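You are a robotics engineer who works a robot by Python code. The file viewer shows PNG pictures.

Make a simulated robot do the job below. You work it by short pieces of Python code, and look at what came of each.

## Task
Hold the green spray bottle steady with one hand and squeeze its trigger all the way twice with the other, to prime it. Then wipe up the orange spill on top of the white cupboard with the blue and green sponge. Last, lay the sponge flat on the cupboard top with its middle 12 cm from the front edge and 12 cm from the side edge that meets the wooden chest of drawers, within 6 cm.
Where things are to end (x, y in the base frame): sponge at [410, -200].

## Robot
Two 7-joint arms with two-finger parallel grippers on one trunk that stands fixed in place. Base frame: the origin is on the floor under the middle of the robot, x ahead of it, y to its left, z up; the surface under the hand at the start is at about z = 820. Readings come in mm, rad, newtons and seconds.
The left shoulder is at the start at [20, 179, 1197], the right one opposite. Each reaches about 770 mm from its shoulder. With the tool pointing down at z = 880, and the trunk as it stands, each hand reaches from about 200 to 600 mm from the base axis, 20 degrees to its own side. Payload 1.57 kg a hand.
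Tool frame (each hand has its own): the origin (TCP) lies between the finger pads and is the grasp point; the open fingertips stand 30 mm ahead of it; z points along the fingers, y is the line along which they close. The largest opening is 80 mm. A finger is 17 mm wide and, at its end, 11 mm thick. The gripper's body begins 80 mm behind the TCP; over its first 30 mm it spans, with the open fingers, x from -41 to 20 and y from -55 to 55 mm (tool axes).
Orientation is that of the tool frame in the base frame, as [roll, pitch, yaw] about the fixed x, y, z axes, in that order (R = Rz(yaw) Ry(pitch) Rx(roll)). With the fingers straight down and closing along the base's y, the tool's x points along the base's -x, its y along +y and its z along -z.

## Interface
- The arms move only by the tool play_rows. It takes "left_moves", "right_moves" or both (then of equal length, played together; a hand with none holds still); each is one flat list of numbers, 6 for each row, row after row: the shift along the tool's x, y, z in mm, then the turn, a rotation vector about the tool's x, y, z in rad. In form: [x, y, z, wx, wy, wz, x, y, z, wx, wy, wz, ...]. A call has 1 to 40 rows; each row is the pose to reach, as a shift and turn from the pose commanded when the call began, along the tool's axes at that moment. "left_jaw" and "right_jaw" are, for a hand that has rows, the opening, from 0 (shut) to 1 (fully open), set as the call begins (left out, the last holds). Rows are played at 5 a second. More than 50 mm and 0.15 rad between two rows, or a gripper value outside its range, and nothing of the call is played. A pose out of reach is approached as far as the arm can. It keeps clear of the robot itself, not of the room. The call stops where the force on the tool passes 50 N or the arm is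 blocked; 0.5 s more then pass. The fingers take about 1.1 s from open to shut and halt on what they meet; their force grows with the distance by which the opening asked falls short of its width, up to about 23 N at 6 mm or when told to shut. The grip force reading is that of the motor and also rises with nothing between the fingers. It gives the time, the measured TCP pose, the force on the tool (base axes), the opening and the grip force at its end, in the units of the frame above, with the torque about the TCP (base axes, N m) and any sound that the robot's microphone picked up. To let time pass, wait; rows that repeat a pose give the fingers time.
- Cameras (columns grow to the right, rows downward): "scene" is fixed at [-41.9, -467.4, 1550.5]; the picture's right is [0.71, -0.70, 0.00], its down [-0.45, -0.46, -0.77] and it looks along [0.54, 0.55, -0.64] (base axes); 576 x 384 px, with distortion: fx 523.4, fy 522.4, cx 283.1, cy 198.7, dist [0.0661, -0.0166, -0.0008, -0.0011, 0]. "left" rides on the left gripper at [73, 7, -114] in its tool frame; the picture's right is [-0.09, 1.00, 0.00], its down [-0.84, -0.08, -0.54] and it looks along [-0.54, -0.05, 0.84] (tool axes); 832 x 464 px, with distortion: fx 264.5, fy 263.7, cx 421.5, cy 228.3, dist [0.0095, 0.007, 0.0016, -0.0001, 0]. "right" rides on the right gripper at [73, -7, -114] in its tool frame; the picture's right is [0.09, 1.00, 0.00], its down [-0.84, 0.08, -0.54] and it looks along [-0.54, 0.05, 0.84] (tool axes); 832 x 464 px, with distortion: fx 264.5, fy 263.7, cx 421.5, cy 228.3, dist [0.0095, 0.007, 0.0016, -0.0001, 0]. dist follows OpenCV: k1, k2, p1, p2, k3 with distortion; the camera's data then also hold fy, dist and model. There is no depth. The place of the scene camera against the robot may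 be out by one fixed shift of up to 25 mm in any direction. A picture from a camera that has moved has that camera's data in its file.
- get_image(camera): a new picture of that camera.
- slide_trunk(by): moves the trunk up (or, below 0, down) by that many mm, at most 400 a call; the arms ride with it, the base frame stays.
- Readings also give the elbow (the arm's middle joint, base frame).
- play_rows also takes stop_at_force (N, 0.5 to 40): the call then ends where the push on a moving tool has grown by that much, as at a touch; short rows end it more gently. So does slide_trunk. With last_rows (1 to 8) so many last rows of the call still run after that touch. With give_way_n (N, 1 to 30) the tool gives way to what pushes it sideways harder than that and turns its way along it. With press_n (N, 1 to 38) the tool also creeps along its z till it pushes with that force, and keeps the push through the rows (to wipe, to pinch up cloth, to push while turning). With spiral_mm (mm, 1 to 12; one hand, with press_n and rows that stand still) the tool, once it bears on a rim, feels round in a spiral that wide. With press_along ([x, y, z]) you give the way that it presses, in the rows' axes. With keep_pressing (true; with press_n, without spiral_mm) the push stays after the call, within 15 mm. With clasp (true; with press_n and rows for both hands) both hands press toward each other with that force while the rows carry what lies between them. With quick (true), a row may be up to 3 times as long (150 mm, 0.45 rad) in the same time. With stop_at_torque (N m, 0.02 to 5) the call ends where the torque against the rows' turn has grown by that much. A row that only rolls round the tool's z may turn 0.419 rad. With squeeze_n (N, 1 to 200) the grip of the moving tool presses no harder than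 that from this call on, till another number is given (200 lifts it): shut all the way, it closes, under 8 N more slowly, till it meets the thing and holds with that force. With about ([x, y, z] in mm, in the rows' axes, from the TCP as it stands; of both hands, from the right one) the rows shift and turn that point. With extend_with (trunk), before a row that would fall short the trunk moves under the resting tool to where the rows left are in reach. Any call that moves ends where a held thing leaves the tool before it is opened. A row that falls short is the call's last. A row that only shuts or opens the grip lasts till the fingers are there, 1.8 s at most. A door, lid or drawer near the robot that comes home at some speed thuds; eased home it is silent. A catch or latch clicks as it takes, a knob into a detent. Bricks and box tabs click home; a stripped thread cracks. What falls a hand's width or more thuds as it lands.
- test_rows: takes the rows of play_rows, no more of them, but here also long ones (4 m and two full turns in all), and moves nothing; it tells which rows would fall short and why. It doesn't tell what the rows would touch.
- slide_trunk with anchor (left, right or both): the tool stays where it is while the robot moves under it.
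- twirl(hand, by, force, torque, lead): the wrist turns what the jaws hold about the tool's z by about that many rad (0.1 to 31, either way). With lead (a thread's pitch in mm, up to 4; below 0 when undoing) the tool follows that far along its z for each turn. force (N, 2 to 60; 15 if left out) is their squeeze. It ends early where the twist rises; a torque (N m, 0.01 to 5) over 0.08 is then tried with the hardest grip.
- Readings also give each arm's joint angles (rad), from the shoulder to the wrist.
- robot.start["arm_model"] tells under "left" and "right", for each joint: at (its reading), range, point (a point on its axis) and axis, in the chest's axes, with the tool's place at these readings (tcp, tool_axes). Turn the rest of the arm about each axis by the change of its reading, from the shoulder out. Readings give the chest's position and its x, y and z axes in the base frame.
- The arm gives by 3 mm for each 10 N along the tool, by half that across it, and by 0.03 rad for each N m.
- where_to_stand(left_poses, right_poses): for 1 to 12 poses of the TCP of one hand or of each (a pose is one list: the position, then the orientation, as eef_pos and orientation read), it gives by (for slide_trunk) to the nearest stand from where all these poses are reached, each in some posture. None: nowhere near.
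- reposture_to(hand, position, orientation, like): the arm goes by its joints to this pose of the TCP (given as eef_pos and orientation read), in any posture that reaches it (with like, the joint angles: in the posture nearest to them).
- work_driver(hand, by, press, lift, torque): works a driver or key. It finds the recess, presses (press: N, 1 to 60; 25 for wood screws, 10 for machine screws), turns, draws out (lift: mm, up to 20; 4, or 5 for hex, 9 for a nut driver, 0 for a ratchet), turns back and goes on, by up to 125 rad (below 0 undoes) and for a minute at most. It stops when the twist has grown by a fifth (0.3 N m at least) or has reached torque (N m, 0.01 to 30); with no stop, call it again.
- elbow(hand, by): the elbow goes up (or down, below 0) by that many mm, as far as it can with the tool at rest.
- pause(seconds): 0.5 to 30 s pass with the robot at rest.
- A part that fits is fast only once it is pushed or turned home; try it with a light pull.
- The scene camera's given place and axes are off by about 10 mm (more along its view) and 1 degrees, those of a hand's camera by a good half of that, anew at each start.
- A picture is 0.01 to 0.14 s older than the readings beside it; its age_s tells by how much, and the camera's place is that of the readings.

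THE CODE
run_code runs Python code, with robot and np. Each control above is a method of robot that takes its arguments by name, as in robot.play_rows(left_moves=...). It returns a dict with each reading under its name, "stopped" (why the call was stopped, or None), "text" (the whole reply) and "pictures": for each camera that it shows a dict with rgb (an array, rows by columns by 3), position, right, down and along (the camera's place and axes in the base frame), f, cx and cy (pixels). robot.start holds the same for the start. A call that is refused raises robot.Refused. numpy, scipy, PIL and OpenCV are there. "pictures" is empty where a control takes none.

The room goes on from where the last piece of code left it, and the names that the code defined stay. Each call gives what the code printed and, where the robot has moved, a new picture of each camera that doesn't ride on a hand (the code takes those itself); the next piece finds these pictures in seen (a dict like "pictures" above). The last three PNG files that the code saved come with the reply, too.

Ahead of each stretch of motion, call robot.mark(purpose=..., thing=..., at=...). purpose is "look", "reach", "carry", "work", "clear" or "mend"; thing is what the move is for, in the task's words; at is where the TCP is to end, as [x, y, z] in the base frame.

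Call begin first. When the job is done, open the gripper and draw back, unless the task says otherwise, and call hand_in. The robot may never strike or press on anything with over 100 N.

Request:
begin()

```text
The code runs in /workdir/runs/start0.
clock: 0.0
left_eef_pos: [438.6, 116.3, 1075.3]
left_orientation: [-3.141, -0.001, -3.141]
left_contact_force: [-0.5, 0.0, 0.4]
left_moment: [-0.02, 0.03, -0.03]
left_width: 80.0
left_gripper_force: 0.1
left_joint angles: [1.55, 0.583, -1.239, 1.595, -1.581, 1.892, -2.133]
left_elbow: [278.5, 316.7, 1200.1]
right_eef_pos: [441.0, -337.6, 1067.2]
right_orientation: [3.141, 0.001, -3.141]
right_contact_force: [-1.5, 0.7, 0.0]
right_moment: [-0.01, 0.02, 0.0]
right_width: 79.8
right_gripper_force: 0.1
right_joint angles: [1.36, 0.984, -0.963, 1.454, -1.751, 1.981, -2.744]
right_elbow: [201.1, -407.4, 1173.4]
trunk travel left (down, up): [-250.0, 320.0]
chest position: [0.9, 0.1, 1196.9]
chest axes: [[1.0, 0.0, 0.0], [0.0, 1.0, 0.0], [0.0, 0.0, 1.0]]
at 0 s; pictures: scene
```

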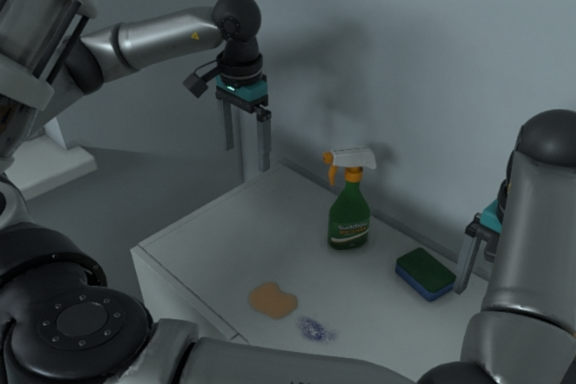

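```python
import json, cv2
from PIL import Image
print(robot.start.keys())
for k,v in robot.start.items():
    if k not in('pictures','text'): print(k,v)
P={}
for c in ['scene','left','right']:
    r=robot.get_image(camera=c)
    p=r['pictures'][c]; P[c]=p
    print(c,{k:v for k,v in p.items() if k!='rgb'})
    im=Image.fromarray(p['rgb'])
    s=3 if c=='scene' else 2
    im.resize((im.width*s,im.height*s),Image.LANCZOS).save(f'{c}0.png')
```

```text
dict_keys(['stopped', 'text', 'clock', 'left_eef_pos', 'left_orientation', 'left_contact_force', 'left_moment', 'left_width', 'left_gripper_force', 'left_joint angles', 'left_elbow', 'right_eef_pos', 'right_orientation', 'right_contact_force', 'right_moment', 'right_width', 'right_gripper_force', 'right_joint angles', 'right_elbow', 'trunk travel left (down, up)', 'chest position', 'chest axes', 'pictures', 'arm_model'])
stopped None
clock 0.0
left_eef_pos [438.6, 116.3, 1075.3]
left_orientation [-3.141, -0.001, -3.141]
left_contact_force [-0.5, 0.0, 0.4]
left_moment [-0.02, 0.03, -0.03]
left_width 80.0
left_gripper_force 0.1
left_joint angles [1.55, 0.583, -1.239, 1.595, -1.581, 1.892, -2.133]
left_elbow [278.5, 316.7, 1200.1]
right_eef_pos [441.0, -337.6, 1067.2]
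right_orientation [3.141, 0.001, -3.141]
right_contact_force [-1.5, 0.7, 0.0]
right_moment [-0.01, 0.02, 0.0]
right_width 79.8
right_gripper_force 0.1
right_joint angles [1.36, 0.984, -0.963, 1.454, -1.751, 1.981, -2.744]
right_elbow [201.1, -407.4, 1173.4]
trunk travel left (down, up) [-250.0, 320.0]
chest position [0.9, 0.1, 1196.9]
chest axes [[1.0, 0.0, 0.0], [0.0, 1.0, 0.0], [0.0, 0.0, 1.0]]
arm_model {'left': {'at': [1.5502, 0.58224, -1.23849, 1.59506, -1.58074, 1.89211, -2.13332], 'range': [[-1.15192, 2.96706], [-0.40143, 2.56563], [-2.56563, 2.56563], [0.03491, 2.51327], [-2.86234, 2.86234], [-2.00713, 2.00713], [-3.00197, 3.00197]], 'point': [[20.0, 113.2, 0.0], [20.0, 179.2, 0.0], [92.9, 227.3, -1.5], [278.1, 317.0, 3.9], [345.6, 263.0, 30.8], [438.1, 116.3, 88.5], [438.1, 116.3, 33.5]], 'axis': [[0.0, -1.0, 0.0], [0.0206, 0.0, 0.9998], [-0.835, -0.5499, 0.0172], [0.1598, -0.2724, -0.9488], [-0.5061, 0.8026, -0.3157], [0.8459, 0.5333, -0.0002], [0.0002, 0.0, 1.0]], 'slides': [False, False, False, False, False, False, False], 'tcp': [438.1, 116.3, -121.5], 'tool_axes': [[-1.0, 0.0, 0.0002], [0.0, 1.0, 0.0], [-0.0002, 0.0, -1.0]]}, 'right': {'at': [1.35909, 0.98367, -0.96325, 1.45438, -1.75022, 1.98043, -2.74401], 'range': [[-1.15192, 2.96706], [-0.40143, 2.56563], [-2.56563, 2.56563], [0.03491, 2.51327], [-2.86234, 2.86234], [-2.00713, 2.00713], [-3.00197, 3.00197]], 'point': [[20.0, -113.2, 0.0], [20.0, -179.2, 0.0], [67.3, -251.9, -10.2], [200.0, -408.8, -22.2], [285.4, -403.1, 7.4], [440.0, -338.2, 80.2], [440.0, -338.2, 25.2]], 'axis': [[0.0, -1.0, 0.0], [-0.2102, 0.0, -0.9777], [0.5416, -0.8325, -0.1165], [-0.292, -0.3163, 0.9026], [0.8459, 0.3551, 0.3981], [-0.3871, 0.922, 0.0001], [-0.0003, 0.0, -1.0]], 'slides': [False, False, False, False, False, False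, False], 'tcp': [440.0, -338.2, -129.8], 'tool_axes': [[-1.0, 0.0002, 0.0003], [0.0002, 1.0, 0.0], [-0.0003, 0.0, -1.0]]}}
scene {'position': array([ -41.9, -467.4, 1550.5]), 'right': array([ 0.7139, -0.7003,  0.    ]), 'down': array([-0.4475, -0.4561, -0.7692]), 'along': array([ 0.5387,  0.5491, -0.639 ]), 'f': 523.4, 'cx': 283.1, 'cy': 198.7, 'fy': 522.4, 'dist': array([ 0.0661, -0.0166, -0.0008, -0.0011,  0.    ]), 'model': 'radial', 'age_s': 0.076}
left {'position': array([ 365.8,  124.1, 1190.5]), 'right': array([9.120e-02, 9.959e-01, 2.000e-04]), 'down': array([ 0.8366, -0.0767,  0.5423]), 'along': array([ 0.5401, -0.0493, -0.8402]), 'f': 264.5, 'cx': 421.5, 'cy': 228.3, 'fy': 263.7, 'dist': array([ 0.0095,  0.007 ,  0.0016, -0.0001,  0.    ]), 'model': 'radial', 'age_s': 0.048}
right {'position': array([ 367.5, -345. , 1180.9]), 'right': array([-9.180e-02,  9.958e-01,  4.000e-04]), 'down': array([0.8362, 0.0769, 0.5431]), 'along': array([ 0.5408,  0.0502, -0.8396]), 'f': 264.5, 'cx': 421.5, 'cy': 228.3, 'fy': 263.7, 'dist': array([ 0.0095,  0.007 ,  0.0016, -0.0001,  0.    ]), 'model': 'radial', 'age_s': 0.048}
at 0 s; pictures: scene0.png, left0.png, right0.png
```

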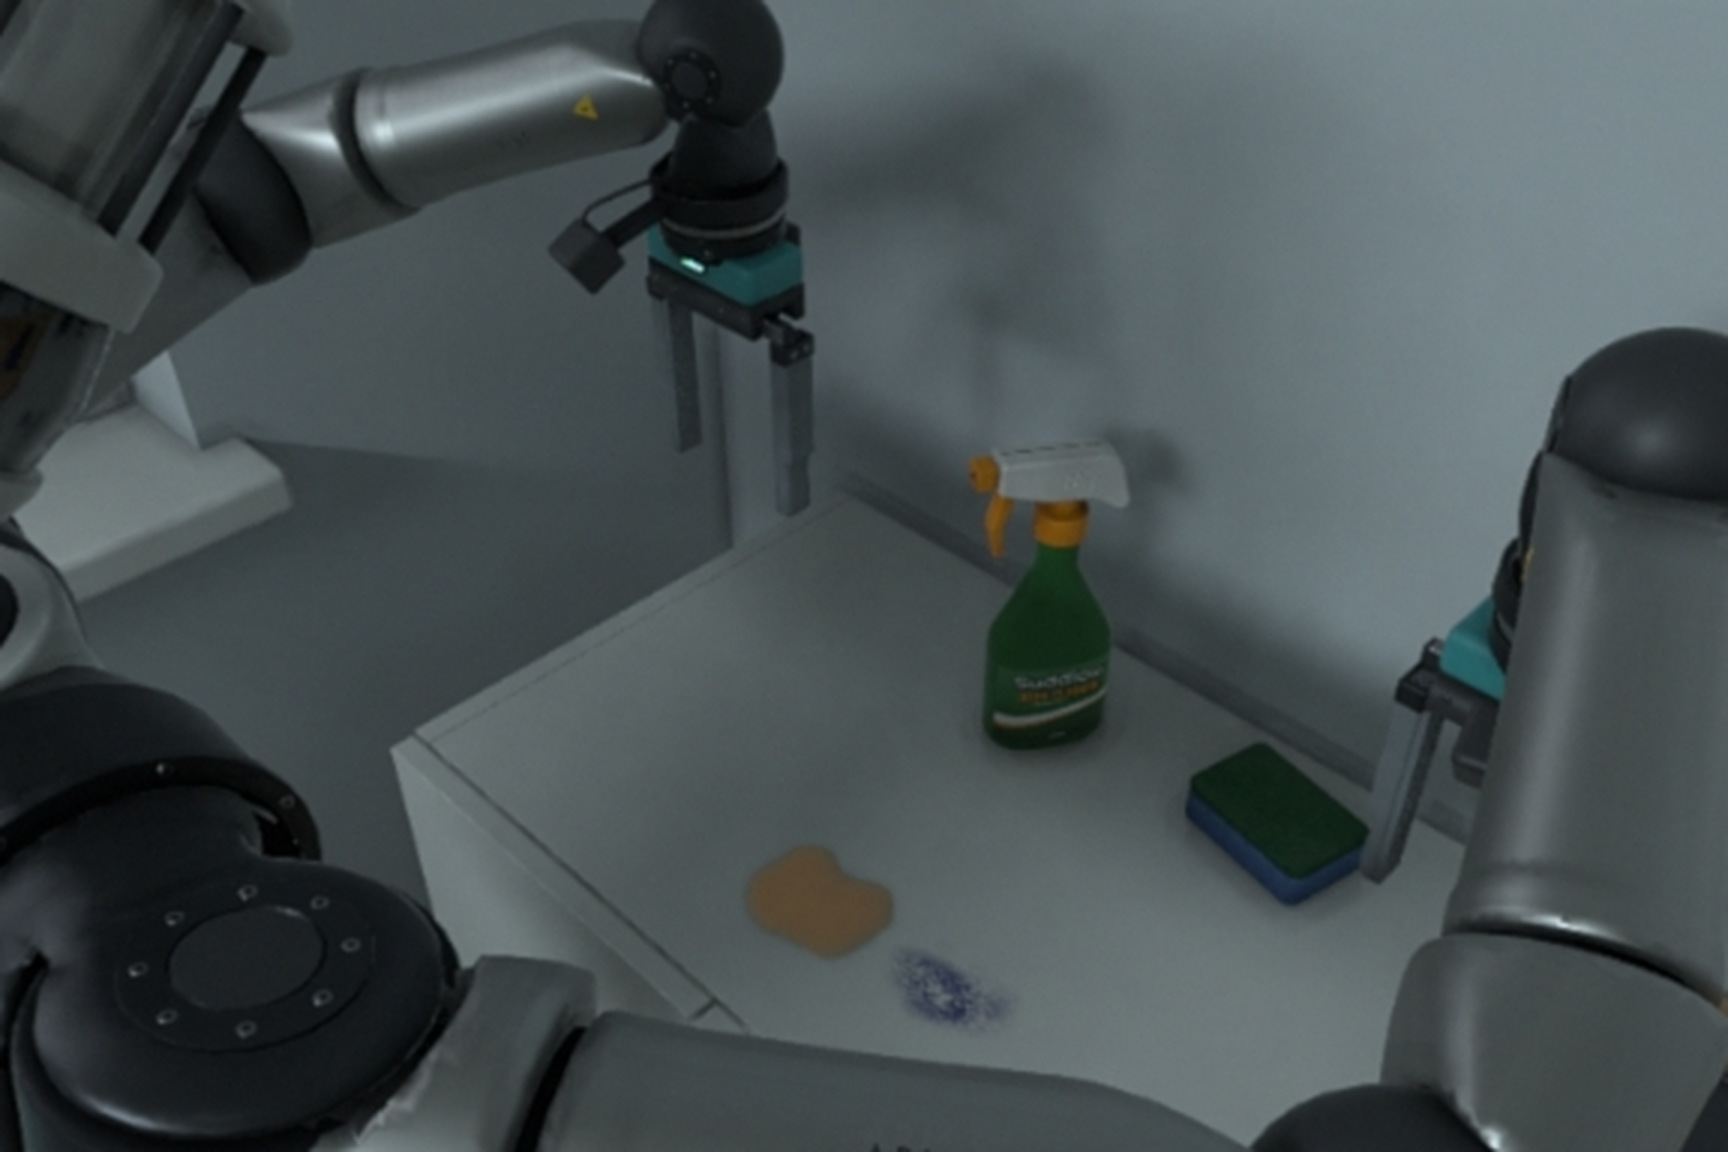

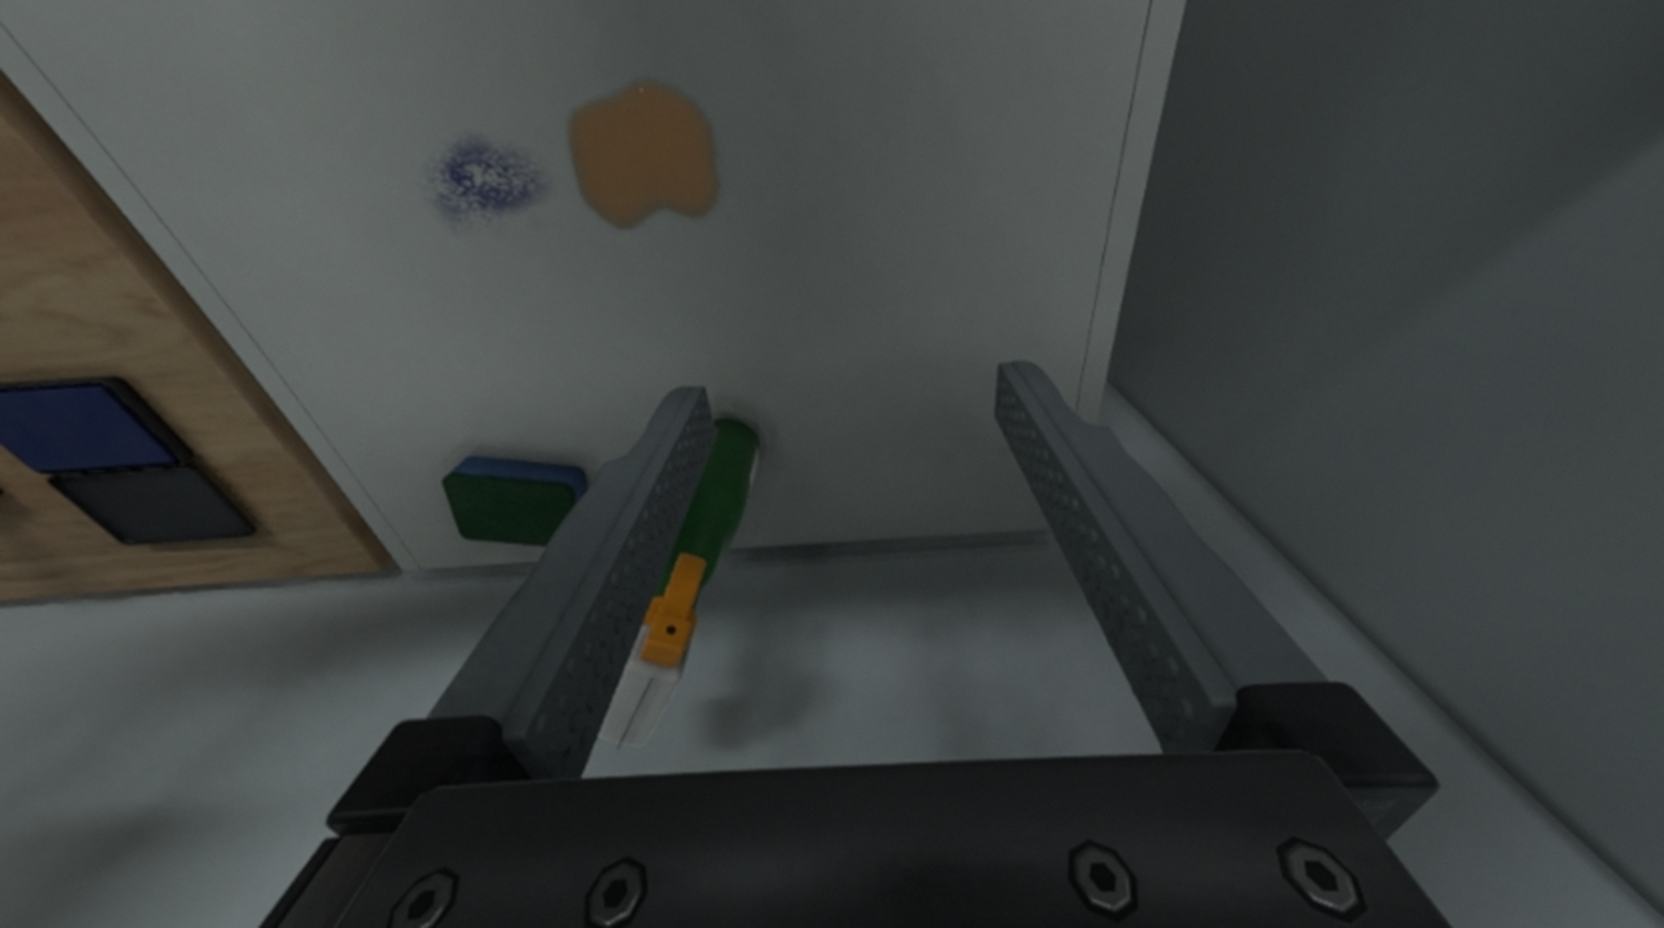

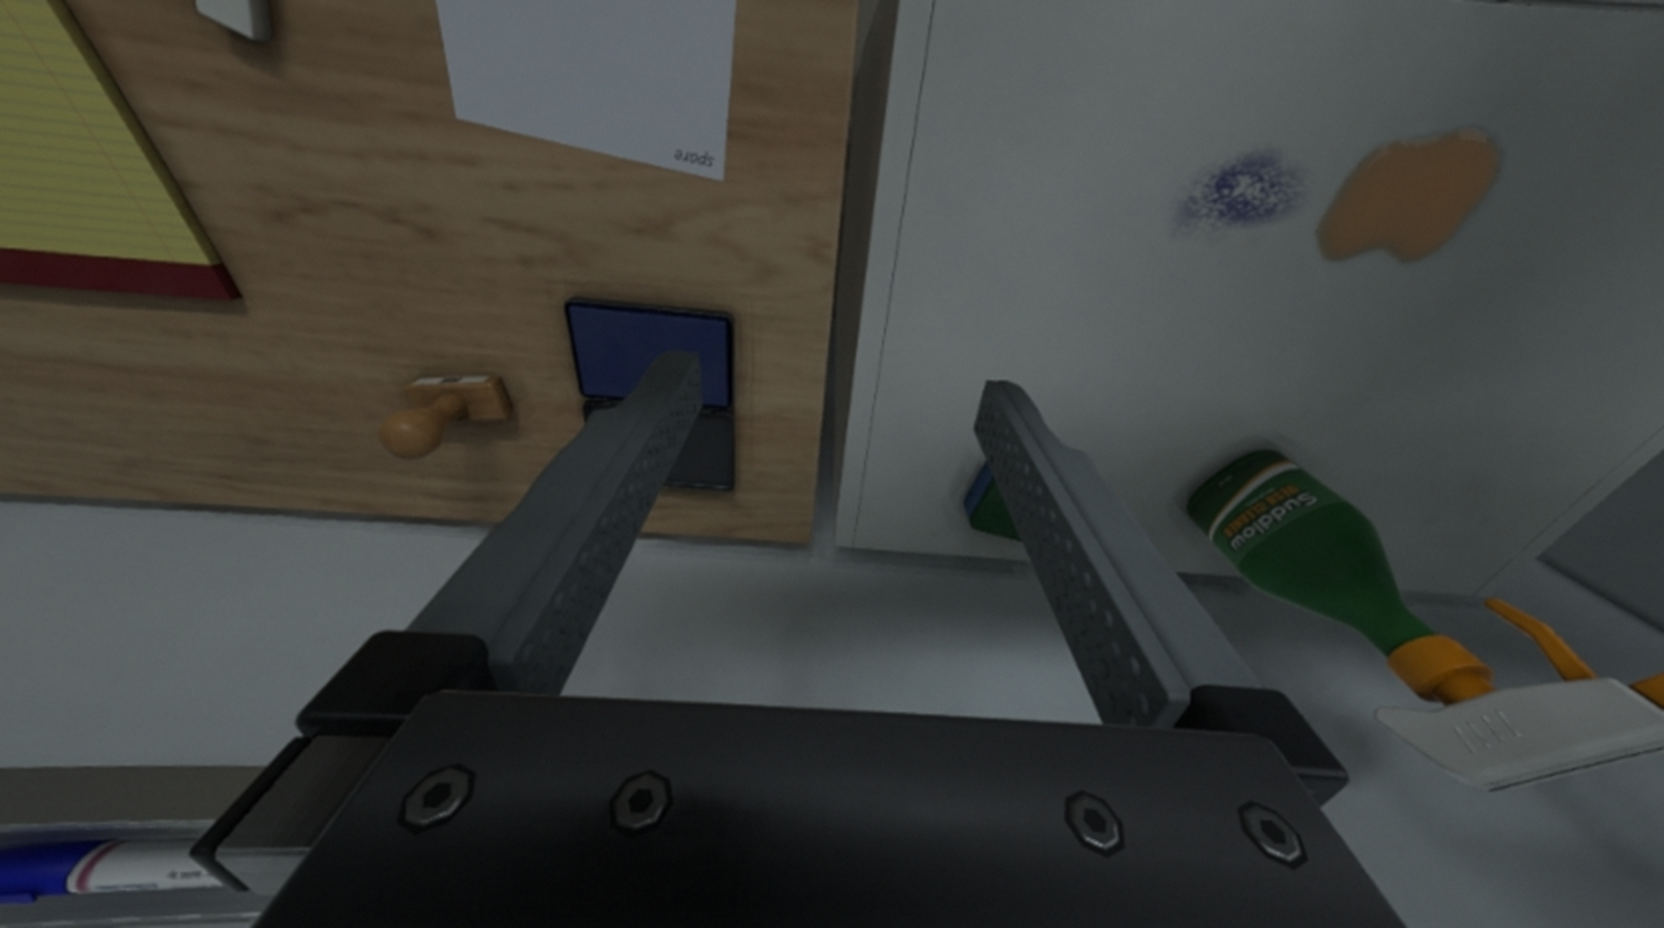

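```python
from scipy.spatial.transform import Rotation as Rot
def K(p): return np.array([[p['f'],0,p['cx']],[0,p['fy'],p['cy']],[0,0,1]])
def ray(p,u,v):
    n=cv2.undistortPoints(np.array([[[u,v]]],float),K(p),np.array(p['dist'],float))[0,0]
    d=n[0]*p['right']+n[1]*p['down']+p['along']
    return np.array(p['position'],float),d/np.linalg.norm(d)
def onz(p,u,v,z):
    o,d=ray(p,u,v); return o+d*(z-o[2])/d[2]
def proj(p,X):
    X=np.atleast_2d(np.array(X,float))-p['position']
    C=np.stack([X@p['right'],X@p['down'],X@p['along']],1)
    uv,_=cv2.projectPoints(C,np.zeros(3),np.zeros(3),K(p),np.array(p['dist'],float))
    return uv[:,0]
def tri(obs):
    A=np.zeros((3,3));b=np.zeros(3);rs=[]
    for p,u,v in obs:
        o,d=ray(p,u,v);M=np.eye(3)-np.outer(d,d);A+=M;b+=M@o;rs.append((o,M))
    X=np.linalg.solve(A,b)
    return X.round(1),[round(float(np.linalg.norm(M@(X-o))),1) for o,M in rs]
def crop(p,box,s,name,gain=1.6,grid=10):
    from PIL import ImageDraw
    x0,y0,x1,y1=box
    a=np.clip(255*(p['rgb']/255.)**0.75*gain/1.3,0,255).astype(np.uint8)
    im=Image.fromarray(a).crop(box).resize(((x1-x0)*s,(y1-y0)*s),Image.BICUBIC)
    d=ImageDraw.Draw(im)
    if grid:
        for x in range((x0//grid+1)*grid,x1,grid):
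            X=(x-x0+.5)*s; d.line([(X,0),(X,8)],fill=(255,255,0)); d.text((X+2,8),str(x),fill=(255,255,0))
        for y in range((y0//grid+1)*grid,y1,grid):
            Y=(y-y0+.5)*s; d.line([(0,Y),(8,Y)],fill=(255,255,0)); d.text((10,Y-5),str(y),fill=(255,255,0))
    if name: im.save(name)
    return im
crop(P['scene'],(300,130,470,310),7,'a.png')
crop(P['left'],(200,190,400,390),6,'b.png')
crop(P['right'],(570,200,832,410),6,'c.png')
```

```text
at 0 s; pictures: a.png, b.png, c.png
```

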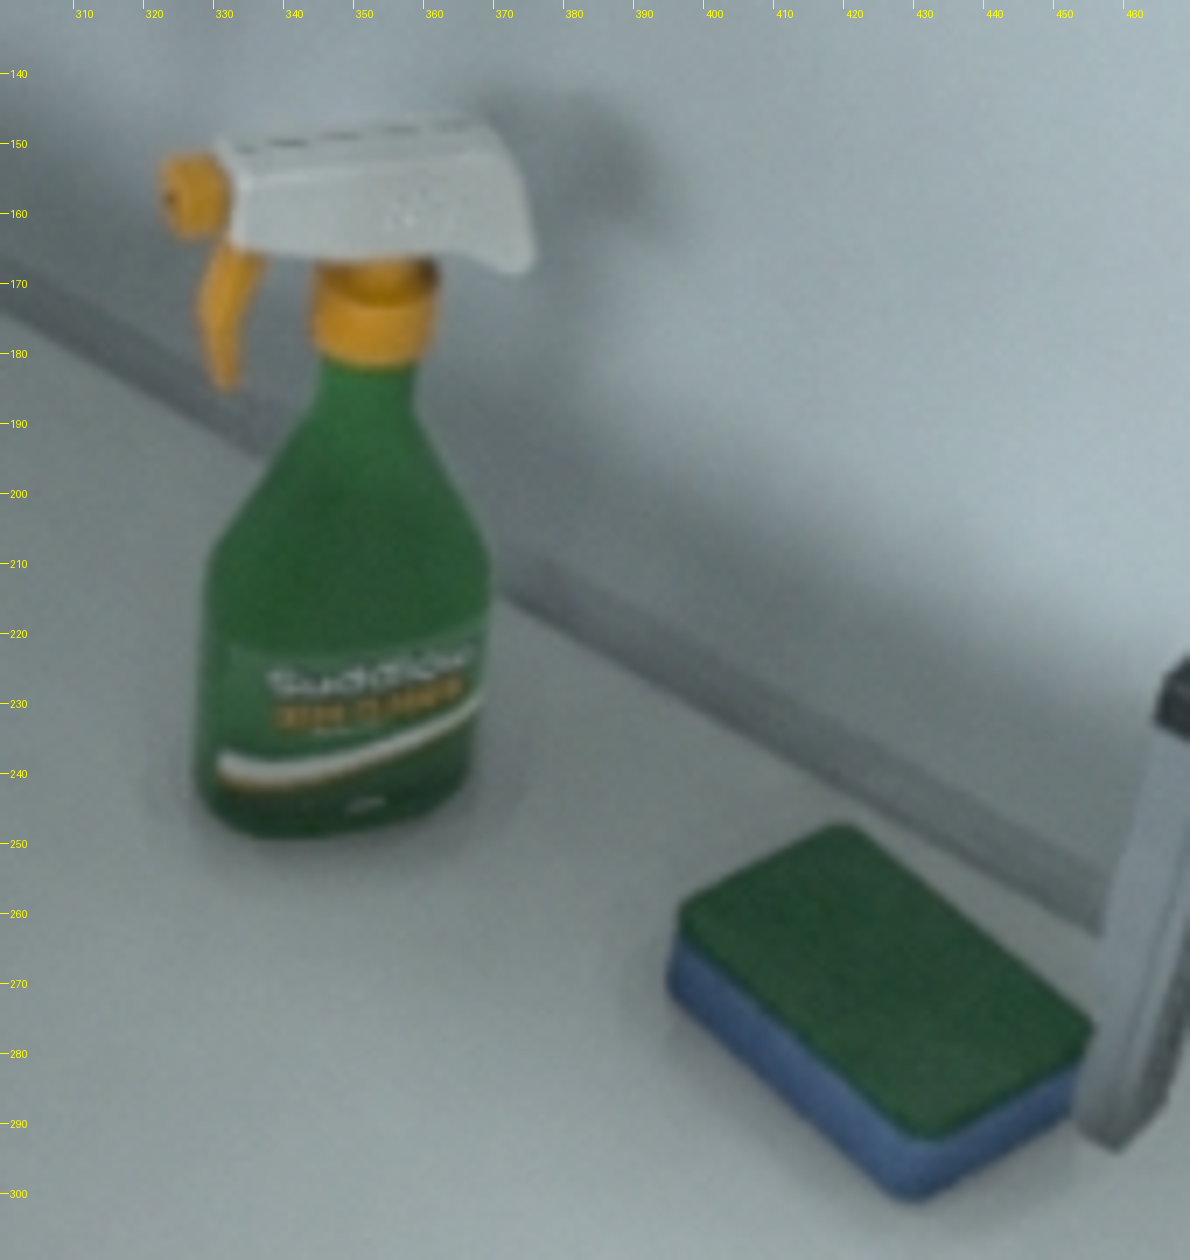

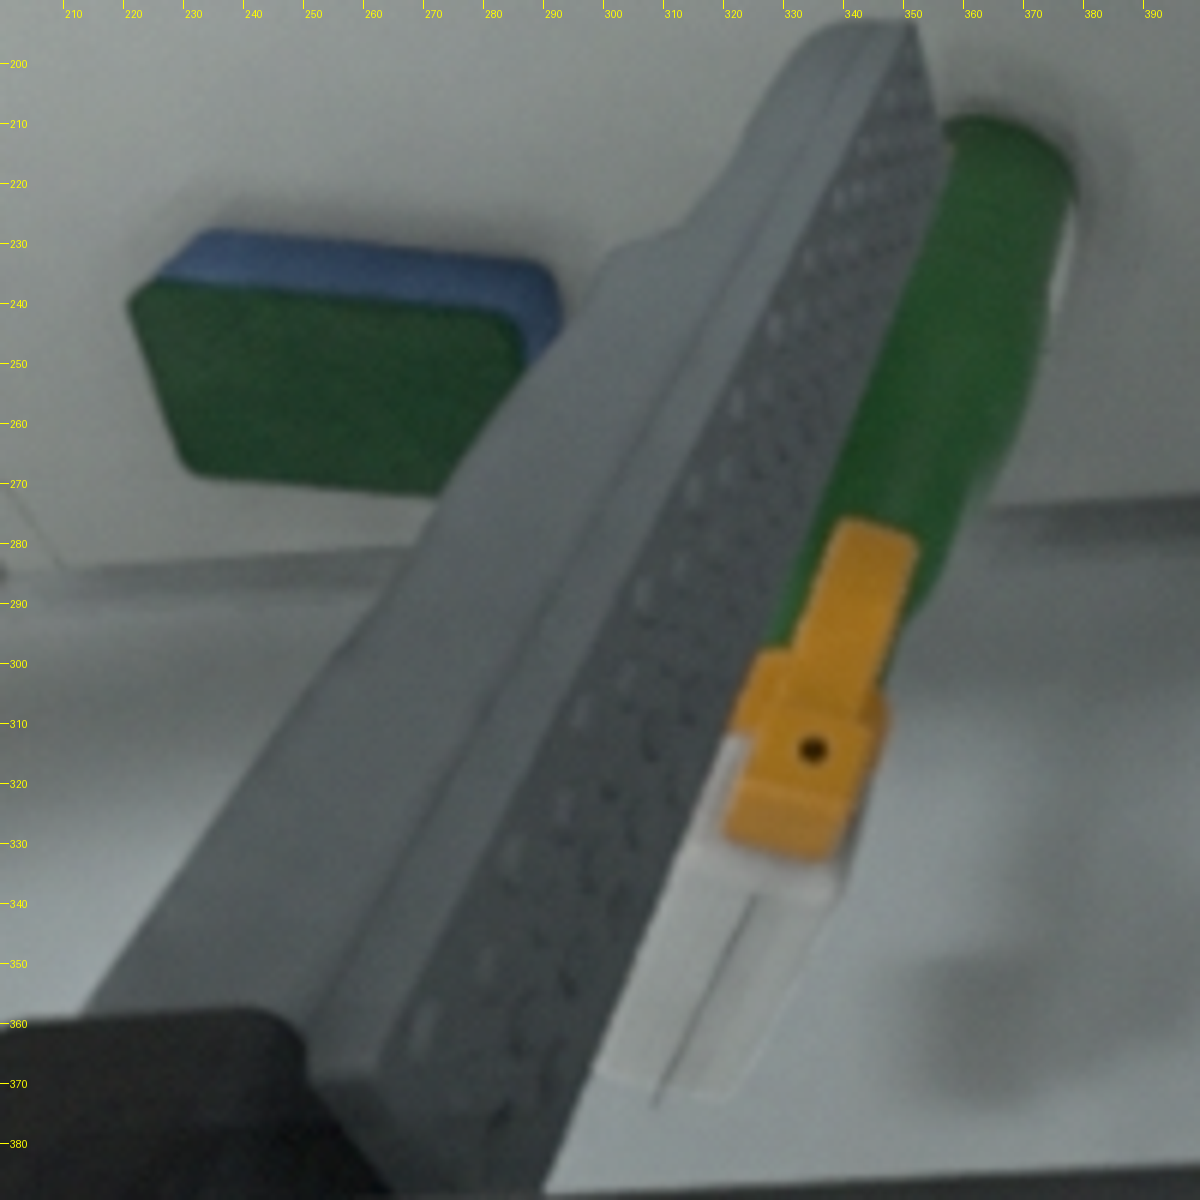

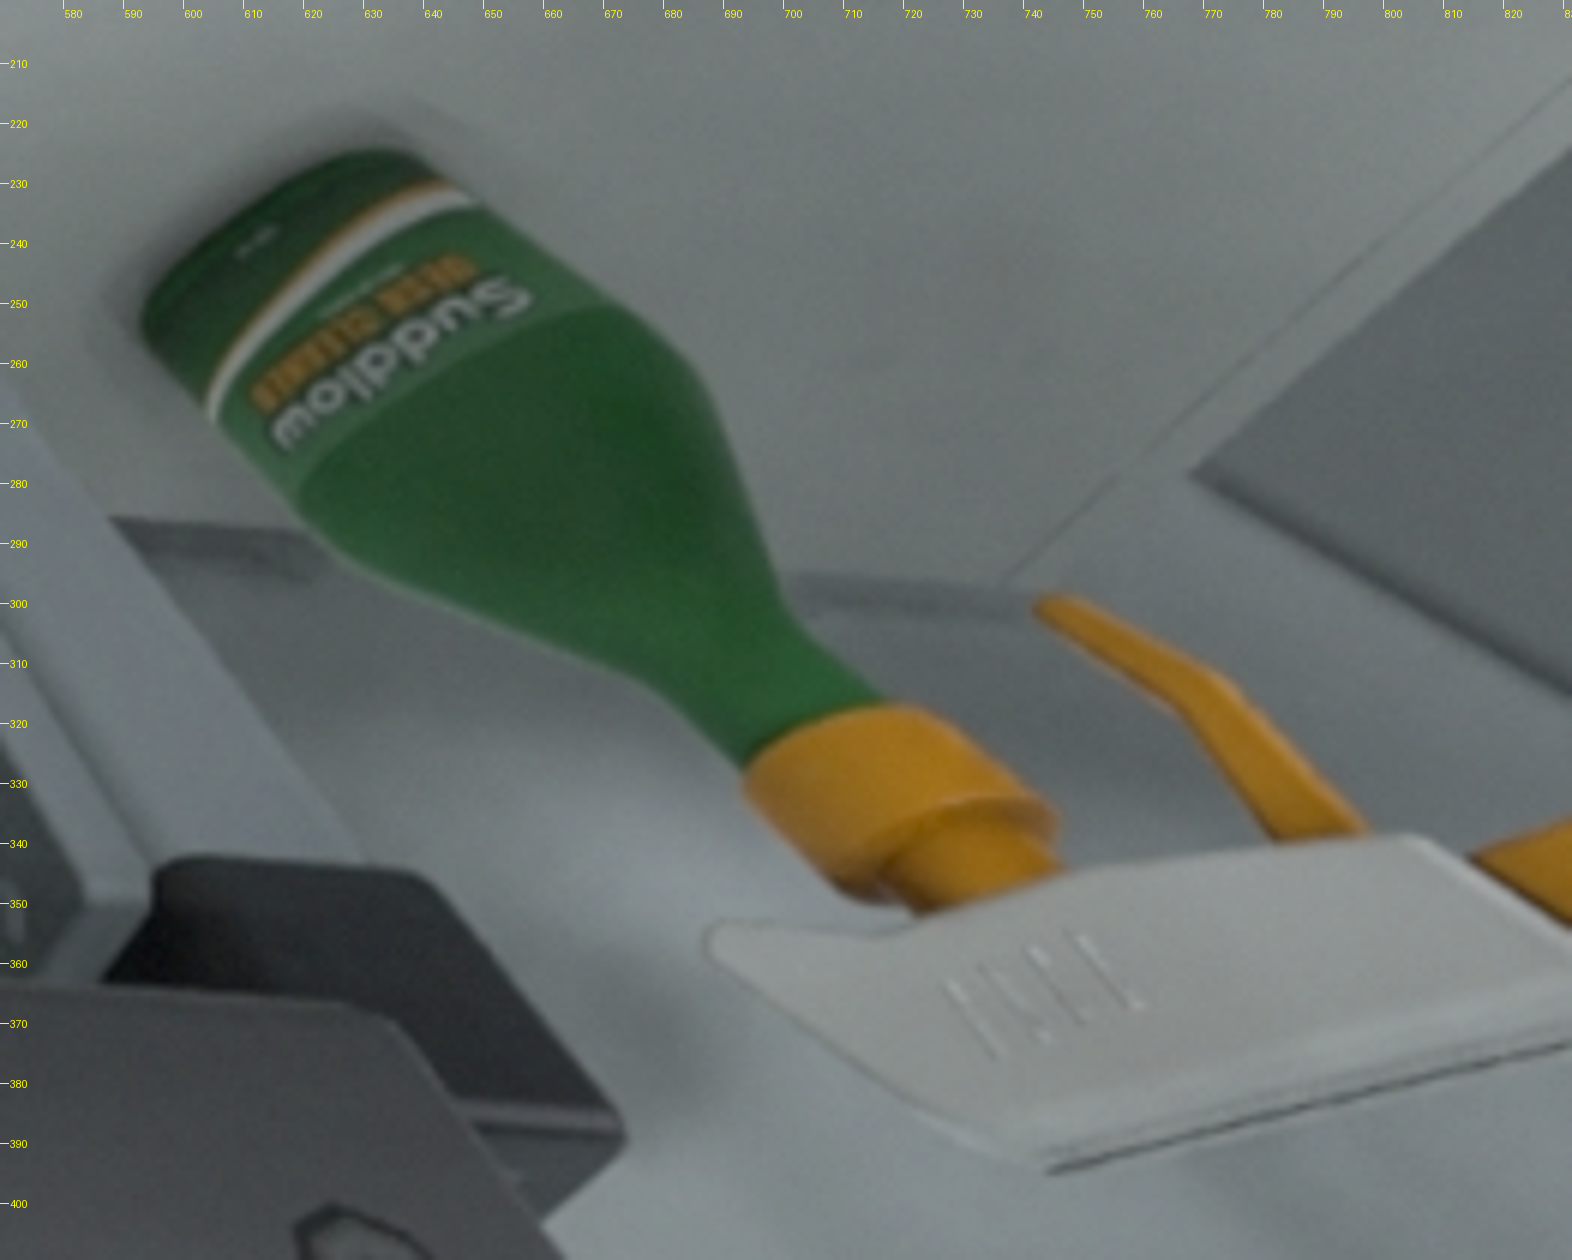

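```python
S,L,Rr=P['scene'],P['left'],P['right']
print('nozzle',tri([(S,324,158),(L,335,314.4)]))
print('trigger tip',tri([(S,332,185),(L,345.5,277.5),(Rr,745,299.5)]),tri([(L,345.5,277.5),(Rr,745,299.5)]))
print('seam back',tri([(S,367,147.5),(L,308.3,374),(Rr,744,394.5)]),tri([(L,308.3,374),(Rr,744,394.5)]))
print('seam front',tri([(S,333,151),(L,325.5,338.5)]))
print('collar',tri([(S,353,175),(Rr,719,333)]))
print('spill notch',tri([(S,843/3-.33,868/3-.33),(L,331,103.5),(Rr,691,124.5)]),tri([(L,331,103.5),(Rr,691,124.5)]))
print('blue',tri([(S,938/3,988/3),(L,240,88),(Rr,620.5,94.5)]),tri([(L,240,88),(Rr,620.5,94.5)]))
print('back right line corner',tri([(L,210.5,284),(Rr,426,273.5)]))
print('back left line corner',tri([(S,841/3,492/3),(Rr,737,296.5)]))
z=820
for n,p,pts in [('scene',S,[(393/3,748/3),(415/3,736/3),(841/3,492/3),(715/3,1000/3),(1460/3,840/3)]),('left',L,[(593,0),(550,210),(0,35),(200,286),(210,284),(400,271),(510,265)]),('right',Rr,[(450,0),(418,273),(426,273.5),(700,0),(830,5),(737,296.5),(428,0),(406,271)])]:
    for u,v in pts: print(n,(round(u),round(v)),onz(p,u,v,z).round(0))
print('sponge corners top')
for zz in (845,850,855):
    print(zz,[onz(S,u,v,zz).round(0)[:2] for u,v in[(395,260),(419,246),(458,277),(431,294)]],[onz(L,u,v,zz).round(0)[:2] for u,v in[(219,235.5),(230.5,269),(286,241.5)]])
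print('sponge bottom',[onz(S,u,v,820).round(0)[:2] for u,v in[(394,271),(430,303)]],[onz(L,u,v,820).round(0)[:2] for u,v in[(230,227),(292,233)]])
```

```text
nozzle (array([ 550.5,   26. , 1019.8]), [10.6, 10.6])
trigger tip (array([557.8,  17.5, 967.7]), [16.1, 8.0, 9.8]) (array([558.8,  23.2, 976.3]), [0.7, 0.7])
seam back (array([ 612.3,  -14.8, 1040.4]), [16.2, 10.0, 6.7]) (array([ 616.3,  -10.5, 1046.9]), [1.5, 1.5])
seam front (array([ 563.1,   17.6, 1034.3]), [11.6, 11.6])
collar (array([ 562.1,  -33.8, 1006.6]), [10.3, 10.3])
spill notch (array([4.062e+02, 3.000e-01, 8.090e+02]), [11.5, 1.3, 11.4]) (array([407.3,   4.6, 819.5]), [3.0, 3.0])
blue (array([ 379.6, -106. ,  812.1]), [9.2, 1.6, 10.0]) (array([ 380.9, -101.2,  820.5]), [3.3, 3.3])
back right line corner (array([ 691.8, -306.7,  823.6]), [1.7, 1.7])
back left line corner (array([680.7, 269.5, 817.8]), [13.7, 13.7])
scene (131, 249) [255. 257. 820.]
scene (138, 245) [271. 257. 820.]
scene (280, 164) [660. 257. 820.]
scene (238, 333) [275. -38. 820.]
scene (487, 280) [ 676. -266.  820.]
left (593, 0) [333. 309. 820.]
left (550, 210) [588. 309. 820.]
left (0, 35) [ 314. -326.  820.]
left (200, 286) [ 696. -332.  820.]
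left (210, 284) [ 693. -310.  820.]
left (400, 271) [695.  54. 820.]
left (510, 265) [698. 256. 820.]
right (450, 0) [ 316. -320.  820.]
right (418, 273) [ 697. -321.  820.]
right (426, 274) [ 697. -306.  820.]
right (700, 0) [297. -67. 820.]
right (830, 5) [295.  59. 820.]
right (737, 296) [697. 283. 820.]
right (428, 0) [ 318. -343.  820.]
right (406, 271) [ 695. -343.  820.]
sponge corners top
845 [array([ 576., -132.]), array([ 638., -142.]), array([ 622., -234.]), array([ 554., -223.])] [array([ 572., -214.]), array([ 640., -229.]), array([ 593., -114.])]
850 [array([ 572., -135.]), array([ 633., -144.]), array([ 617., -236.]), array([ 550., -225.])] [array([ 569., -209.]), array([ 636., -224.]), array([ 590., -111.])]
855 [array([ 567., -137.]), array([ 629., -147.]), array([ 612., -238.]), array([ 546., -227.])] [array([ 566., -204.]), array([ 632., -219.]), array([ 586., -108.])]
sponge bottom [array([ 574., -136.]), array([ 557., -224.])] [array([ 572., -212.]), array([ 593., -115.])]
at 0 s; pictures: none, as the robot has not moved
```

```python
crop(S,(190,70,300,180),10,'a.png')
crop(L,(200,20,380,130),8,'b.png')
crop(Rr,(570,0,780,140),7,'c.png')
for h in ('left','right'):
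    p=np.array(robot.start[h+'_eef_pos'])
    print(h,proj(S,[p+[dx,dy,-30] for dy in (51,40,-40,-51) for dx in (-8.5,8.5)]).round(1))
    print(h,proj(P[h],[p+[dx,dy,-30] for dy in (40,-40) for dx in (-8.5,8.5)]).round(1))
```

```text
left [[222.1 135.3]
 [229.6 131.6]
 [226.2 137.7]
 [233.6 134. ]
 [256.9 156.5]
 [264.4 152.5]
 [261.4 159.3]
 [268.8 155.2]]
left [[486.1 181.7]
 [485.  207.1]
 [352.  193. ]
 [358.2 217.3]]
right [[446.7 275.7]
 [453.8 268.9]
 [454.2 280.4]
 [461.3 273.4]
 [514.1 317.1]
 [520.9 309.1]
 [523.1 322.6]
 [529.9 314.5]]
right [[490.4 194.9]
 [484.1 219.1]
 [355.4 183.5]
 [356.6 209. ]]
at 0 s; pictures: a.png, b.png, c.png
```

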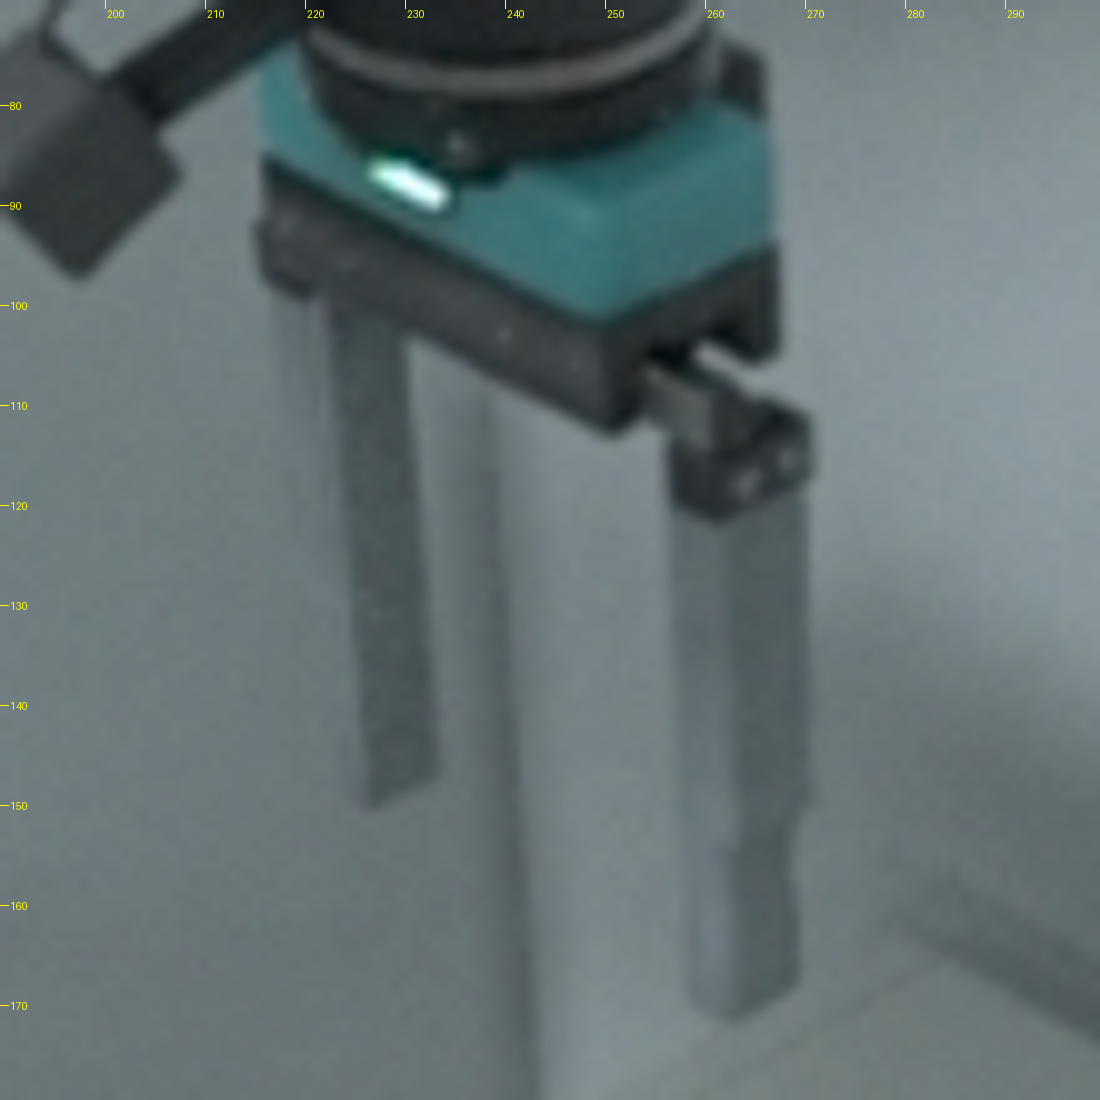

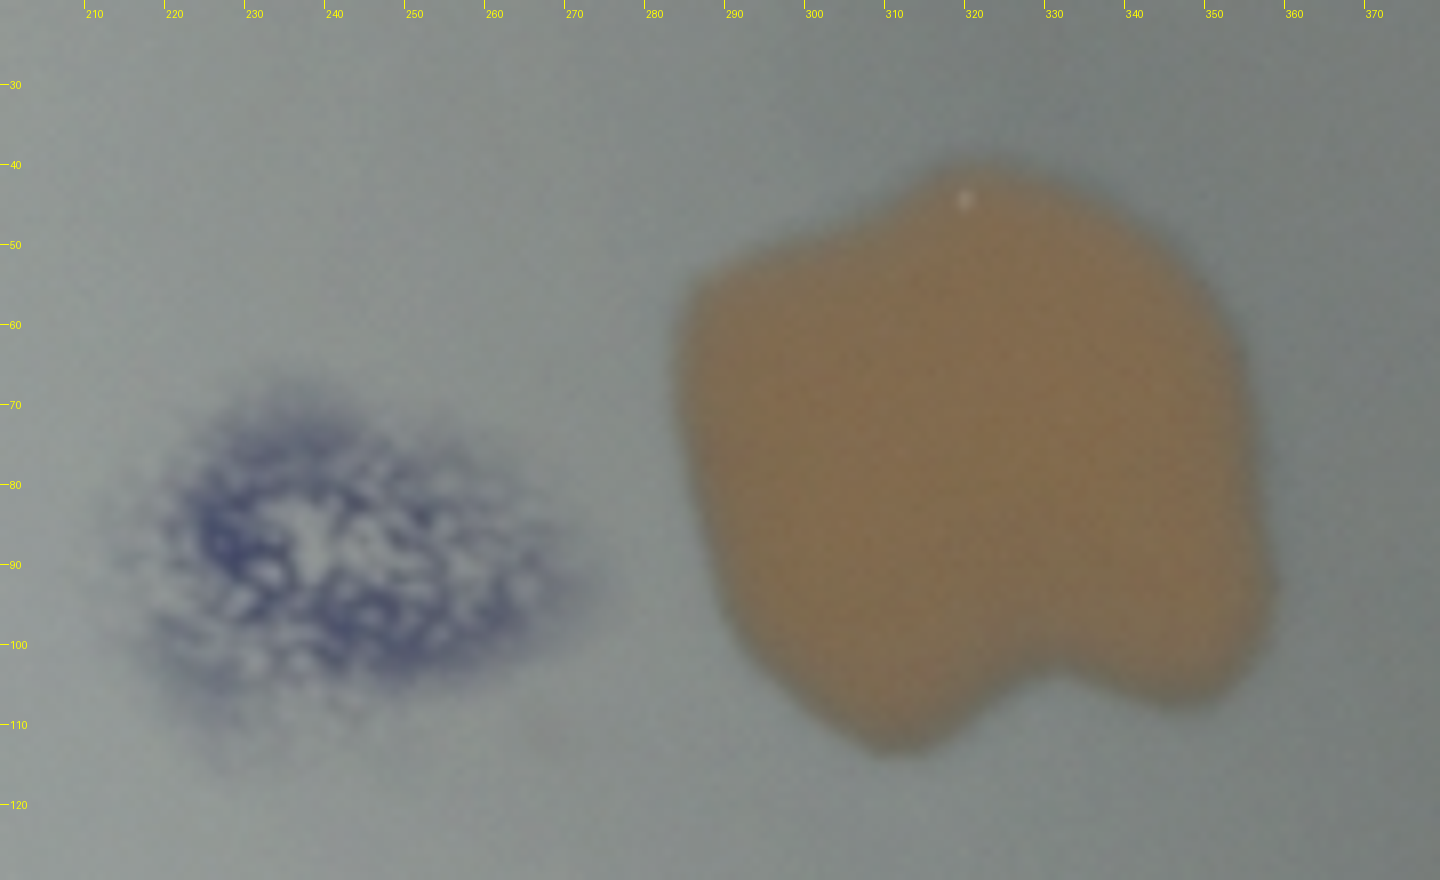

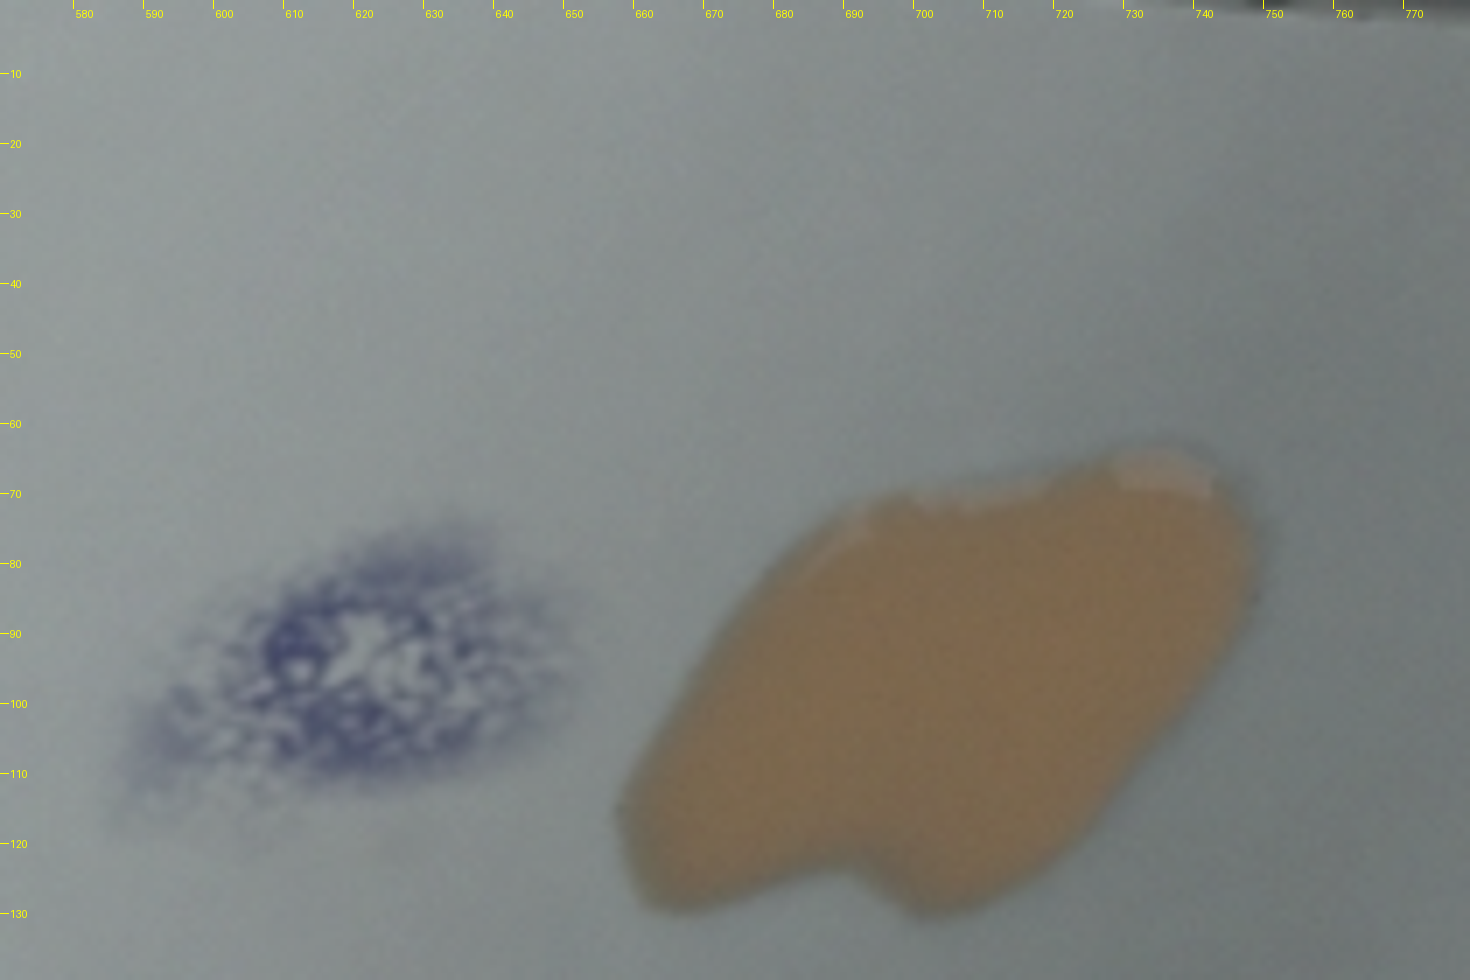

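```python
from scipy.optimize import least_squares
def adj(p,v):
    # v: shift (camera axes), rotation (camera axes)
    M=np.stack([p['right'],p['down'],p['along']],1)
    M2=M@Rot.from_rotvec(v[3:]).as_matrix()
    q=dict(p);q['position']=np.array(p['position'])+M@v[:3];q['right'],q['down'],q['along']=M2.T
    return q
pts={'nozzle':{'scene':(324,158),'left':(335,314.4)},
'tip':{'scene':(331.7,185),'left':(345.5,277.5),'right':(745,299.5)},
'seamb':{'scene':(367,147.5),'left':(308.3,374),'right':(744,394.5)},
'seamf':{'scene':(333,151),'left':(325.5,338.5)},
'notch':{'scene':(281.3,290.3),'left':(331,103.8),'right':(689,124)},
'blue':{'scene':(312.3,329),'left':(238,86),'right':(621,90.5)},
'blue2':{'left':(232.5,91),'right':(612.3,95.2)},
'brc':{'left':(210.5,284),'right':(426,273.5)},
'blc':{'scene':(281,164.5),'right':(737,296.5)},
'sp1':{'scene':(395,260),'left':(286.5,241.5)},
'sp2':{'scene':(431,294),'left':(219,235.5)},
'sp3':{'scene':(458,277),'left':(230.5,269)},
}
names=list(pts)
X0=np.array([tri([(P[c],*uv) for c,uv in pts[n].items()])[0] for n in names])
cams=['scene','left','right']
TL=np.array(robot.start['left_eef_pos']);TR=np.array(robot.start['right_eef_pos'])
def res(x,show=False):
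    C={c:adj(P[c],x[6*i:6*i+6]) for i,c in enumerate(cams)}
    hg,tz,hw,th=x[18:22]; X=x[22:].reshape(-1,3); r=[]
    for n,Xi in zip(names,X):
        for c,uv in pts[n].items():
            e=(proj(C[c],Xi)[0]-uv); r+=list(e/(1.5 if n.startswith('sp') else .8))
            if show: print(n,c,e.round(1),Xi.round(1))
    F=[('scene',TL+[-hw,hg,-tz],(226.5,150.3)),('scene',TL+[hw,hg,-tz],(233.5,147)),('scene',TL+[-hw,-hg-th,-tz],(262.7,171.8)),('scene',TL+[hw,-hg-th,-tz],(269.3,167.5)),('scene',TR+[-hw,hg,-tz],(453.5,290.5)),('scene',TR+[-hw,hg+th,-tz],(453.5,290.5)),
       ('left',TL+[-hw,hg,-tz],(499,182)),('left',TL+[-hw,-hg,-tz],(352,193.3)),('right',TR+[-hw,hg,-tz],(493,190.5)),('right',TR+[-hw,-hg,-tz],(349,176))]
    F[4]=('scene',TR+[-hw,hg,-tz],(459,294)); F[5]=('scene',TR+[-hw,hg+th,-tz],(453,290.5))
    for c,Xi,uv in F:
        e=proj(C[c],Xi)[0]-uv; r+=list(e/1.5)
        if show: print('finger',c,e.round(1))
    r+=list(x[:3]/16)+list(x[3:6]/.015)
    for i in (1,2): r+=list(x[6*i:6*i+3]/4)+list(x[6*i+3:6*i+6]/.008)
    r+=[(hg-40)/2,(tz-30)/2,(hw-8.5)/1,(th-11)/2]
    for n in('notch','blue','blue2','brc','blc'): r.append((X[names.index(n),2]-820)/3)
    return np.array(r)
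x0=np.r_[np.zeros(18),40,30,8.5,11,X0.ravel()]
sol=least_squares(res,x0,x_scale='jac'); res(sol.x,True)
print(sol.x[:18].reshape(3,6).round(4),sol.x[18:22],sol.cost)
CAL={c:sol.x[6*i:6*i+6] for i,c in enumerate(cams)}
```

```text
nozzle scene [-0.1  0.3] [ 545.6   31.8 1034.8]
nozzle left [0.  0.1] [ 545.6   31.8 1034.8]
tip scene [-1.1 -1.2] [558.8  22.7 975.6]
tip left [-0.4 -0.2] [558.8  22.7 975.6]
tip right [-0.4  0. ] [558.8  22.7 975.6]
seamb scene [ 0.9 -0.3] [ 616.2  -10.  1044.5]
seamb left [ 0.1 -0.3] [ 616.2  -10.  1044.5]
seamb right [ 0.2 -0. ] [ 616.2  -10.  1044.5]
seamf scene [-0.   0.1] [ 559.5   23.6 1047.4]
seamf left [0. 0.] [ 559.5   23.6 1047.4]
notch scene [-0.1 -0.6] [410.3   3.  819.2]
notch left [-0.   0.2] [410.3   3.  819.2]
notch right [-0.2 -0.5] [410.3   3.  819.2]
blue scene [0.4 1.6] [ 382.3 -100.8  821.6]
blue left [0.1 0. ] [ 382.3 -100.8  821.6]
blue right [0.8 0.7] [ 382.3 -100.8  821.6]
blue2 left [0.1 0.2] [ 387.1 -110.   821.4]
blue2 right [-0.1 -0.2] [ 387.1 -110.   821.4]
brc left [0.1 0.1] [ 695.7 -303.   821. ]
brc right [-0.1 -0.2] [ 695.7 -303.   821. ]
blc scene [ 0.3 -0.1] [694.8 285.  819.2]
blc right [ 0.1 -0.1] [694.8 285.  819.2]
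sp1 scene [-0.6  0.7] [ 598.2 -113.3  843.4]
sp1 left [-0.1  0.8] [ 598.2 -113.3  843.4]
sp2 scene [ 0.2 -0.2] [ 574.1 -207.7  846.7]
sp2 left [ 0.  -0.2] [ 574.1 -207.7  846.7]
sp3 scene [-0.1  0.2] [ 640.6 -221.1  848.8]
sp3 left [-0.   0.2] [ 640.6 -221.1  848.8]
finger scene [0.6 0.2]
finger scene [ 0.9 -0.2]
finger scene [0.  0.3]
finger scene [0.7 0.4]
finger scene [-1.  -0.6]
finger scene [-0.9 -0.7]
finger left [-0.1 -0.3]
finger left [-0.  -0.3]
finger right [-0.9 -0.5]
finger right [0.3 1.1]
[[-1.70299e+01 -1.42992e+01 -3.43060e+00  9.30000e-03  1.55000e-02
   6.90000e-03]
 [-4.22400e+00 -1.95450e+00  8.66190e+00 -7.40000e-03  5.20000e-03
  -6.10000e-03]
 [ 3.46000e-01  4.13310e+00  4.18270e+00  6.60000e-03  6.20000e-03
  -3.70000e-03]] [41.03372817 28.93937832  8.44022249  8.50211835] 18.311766510293907
at 0 s; pictures: none, as the robot has not moved
```

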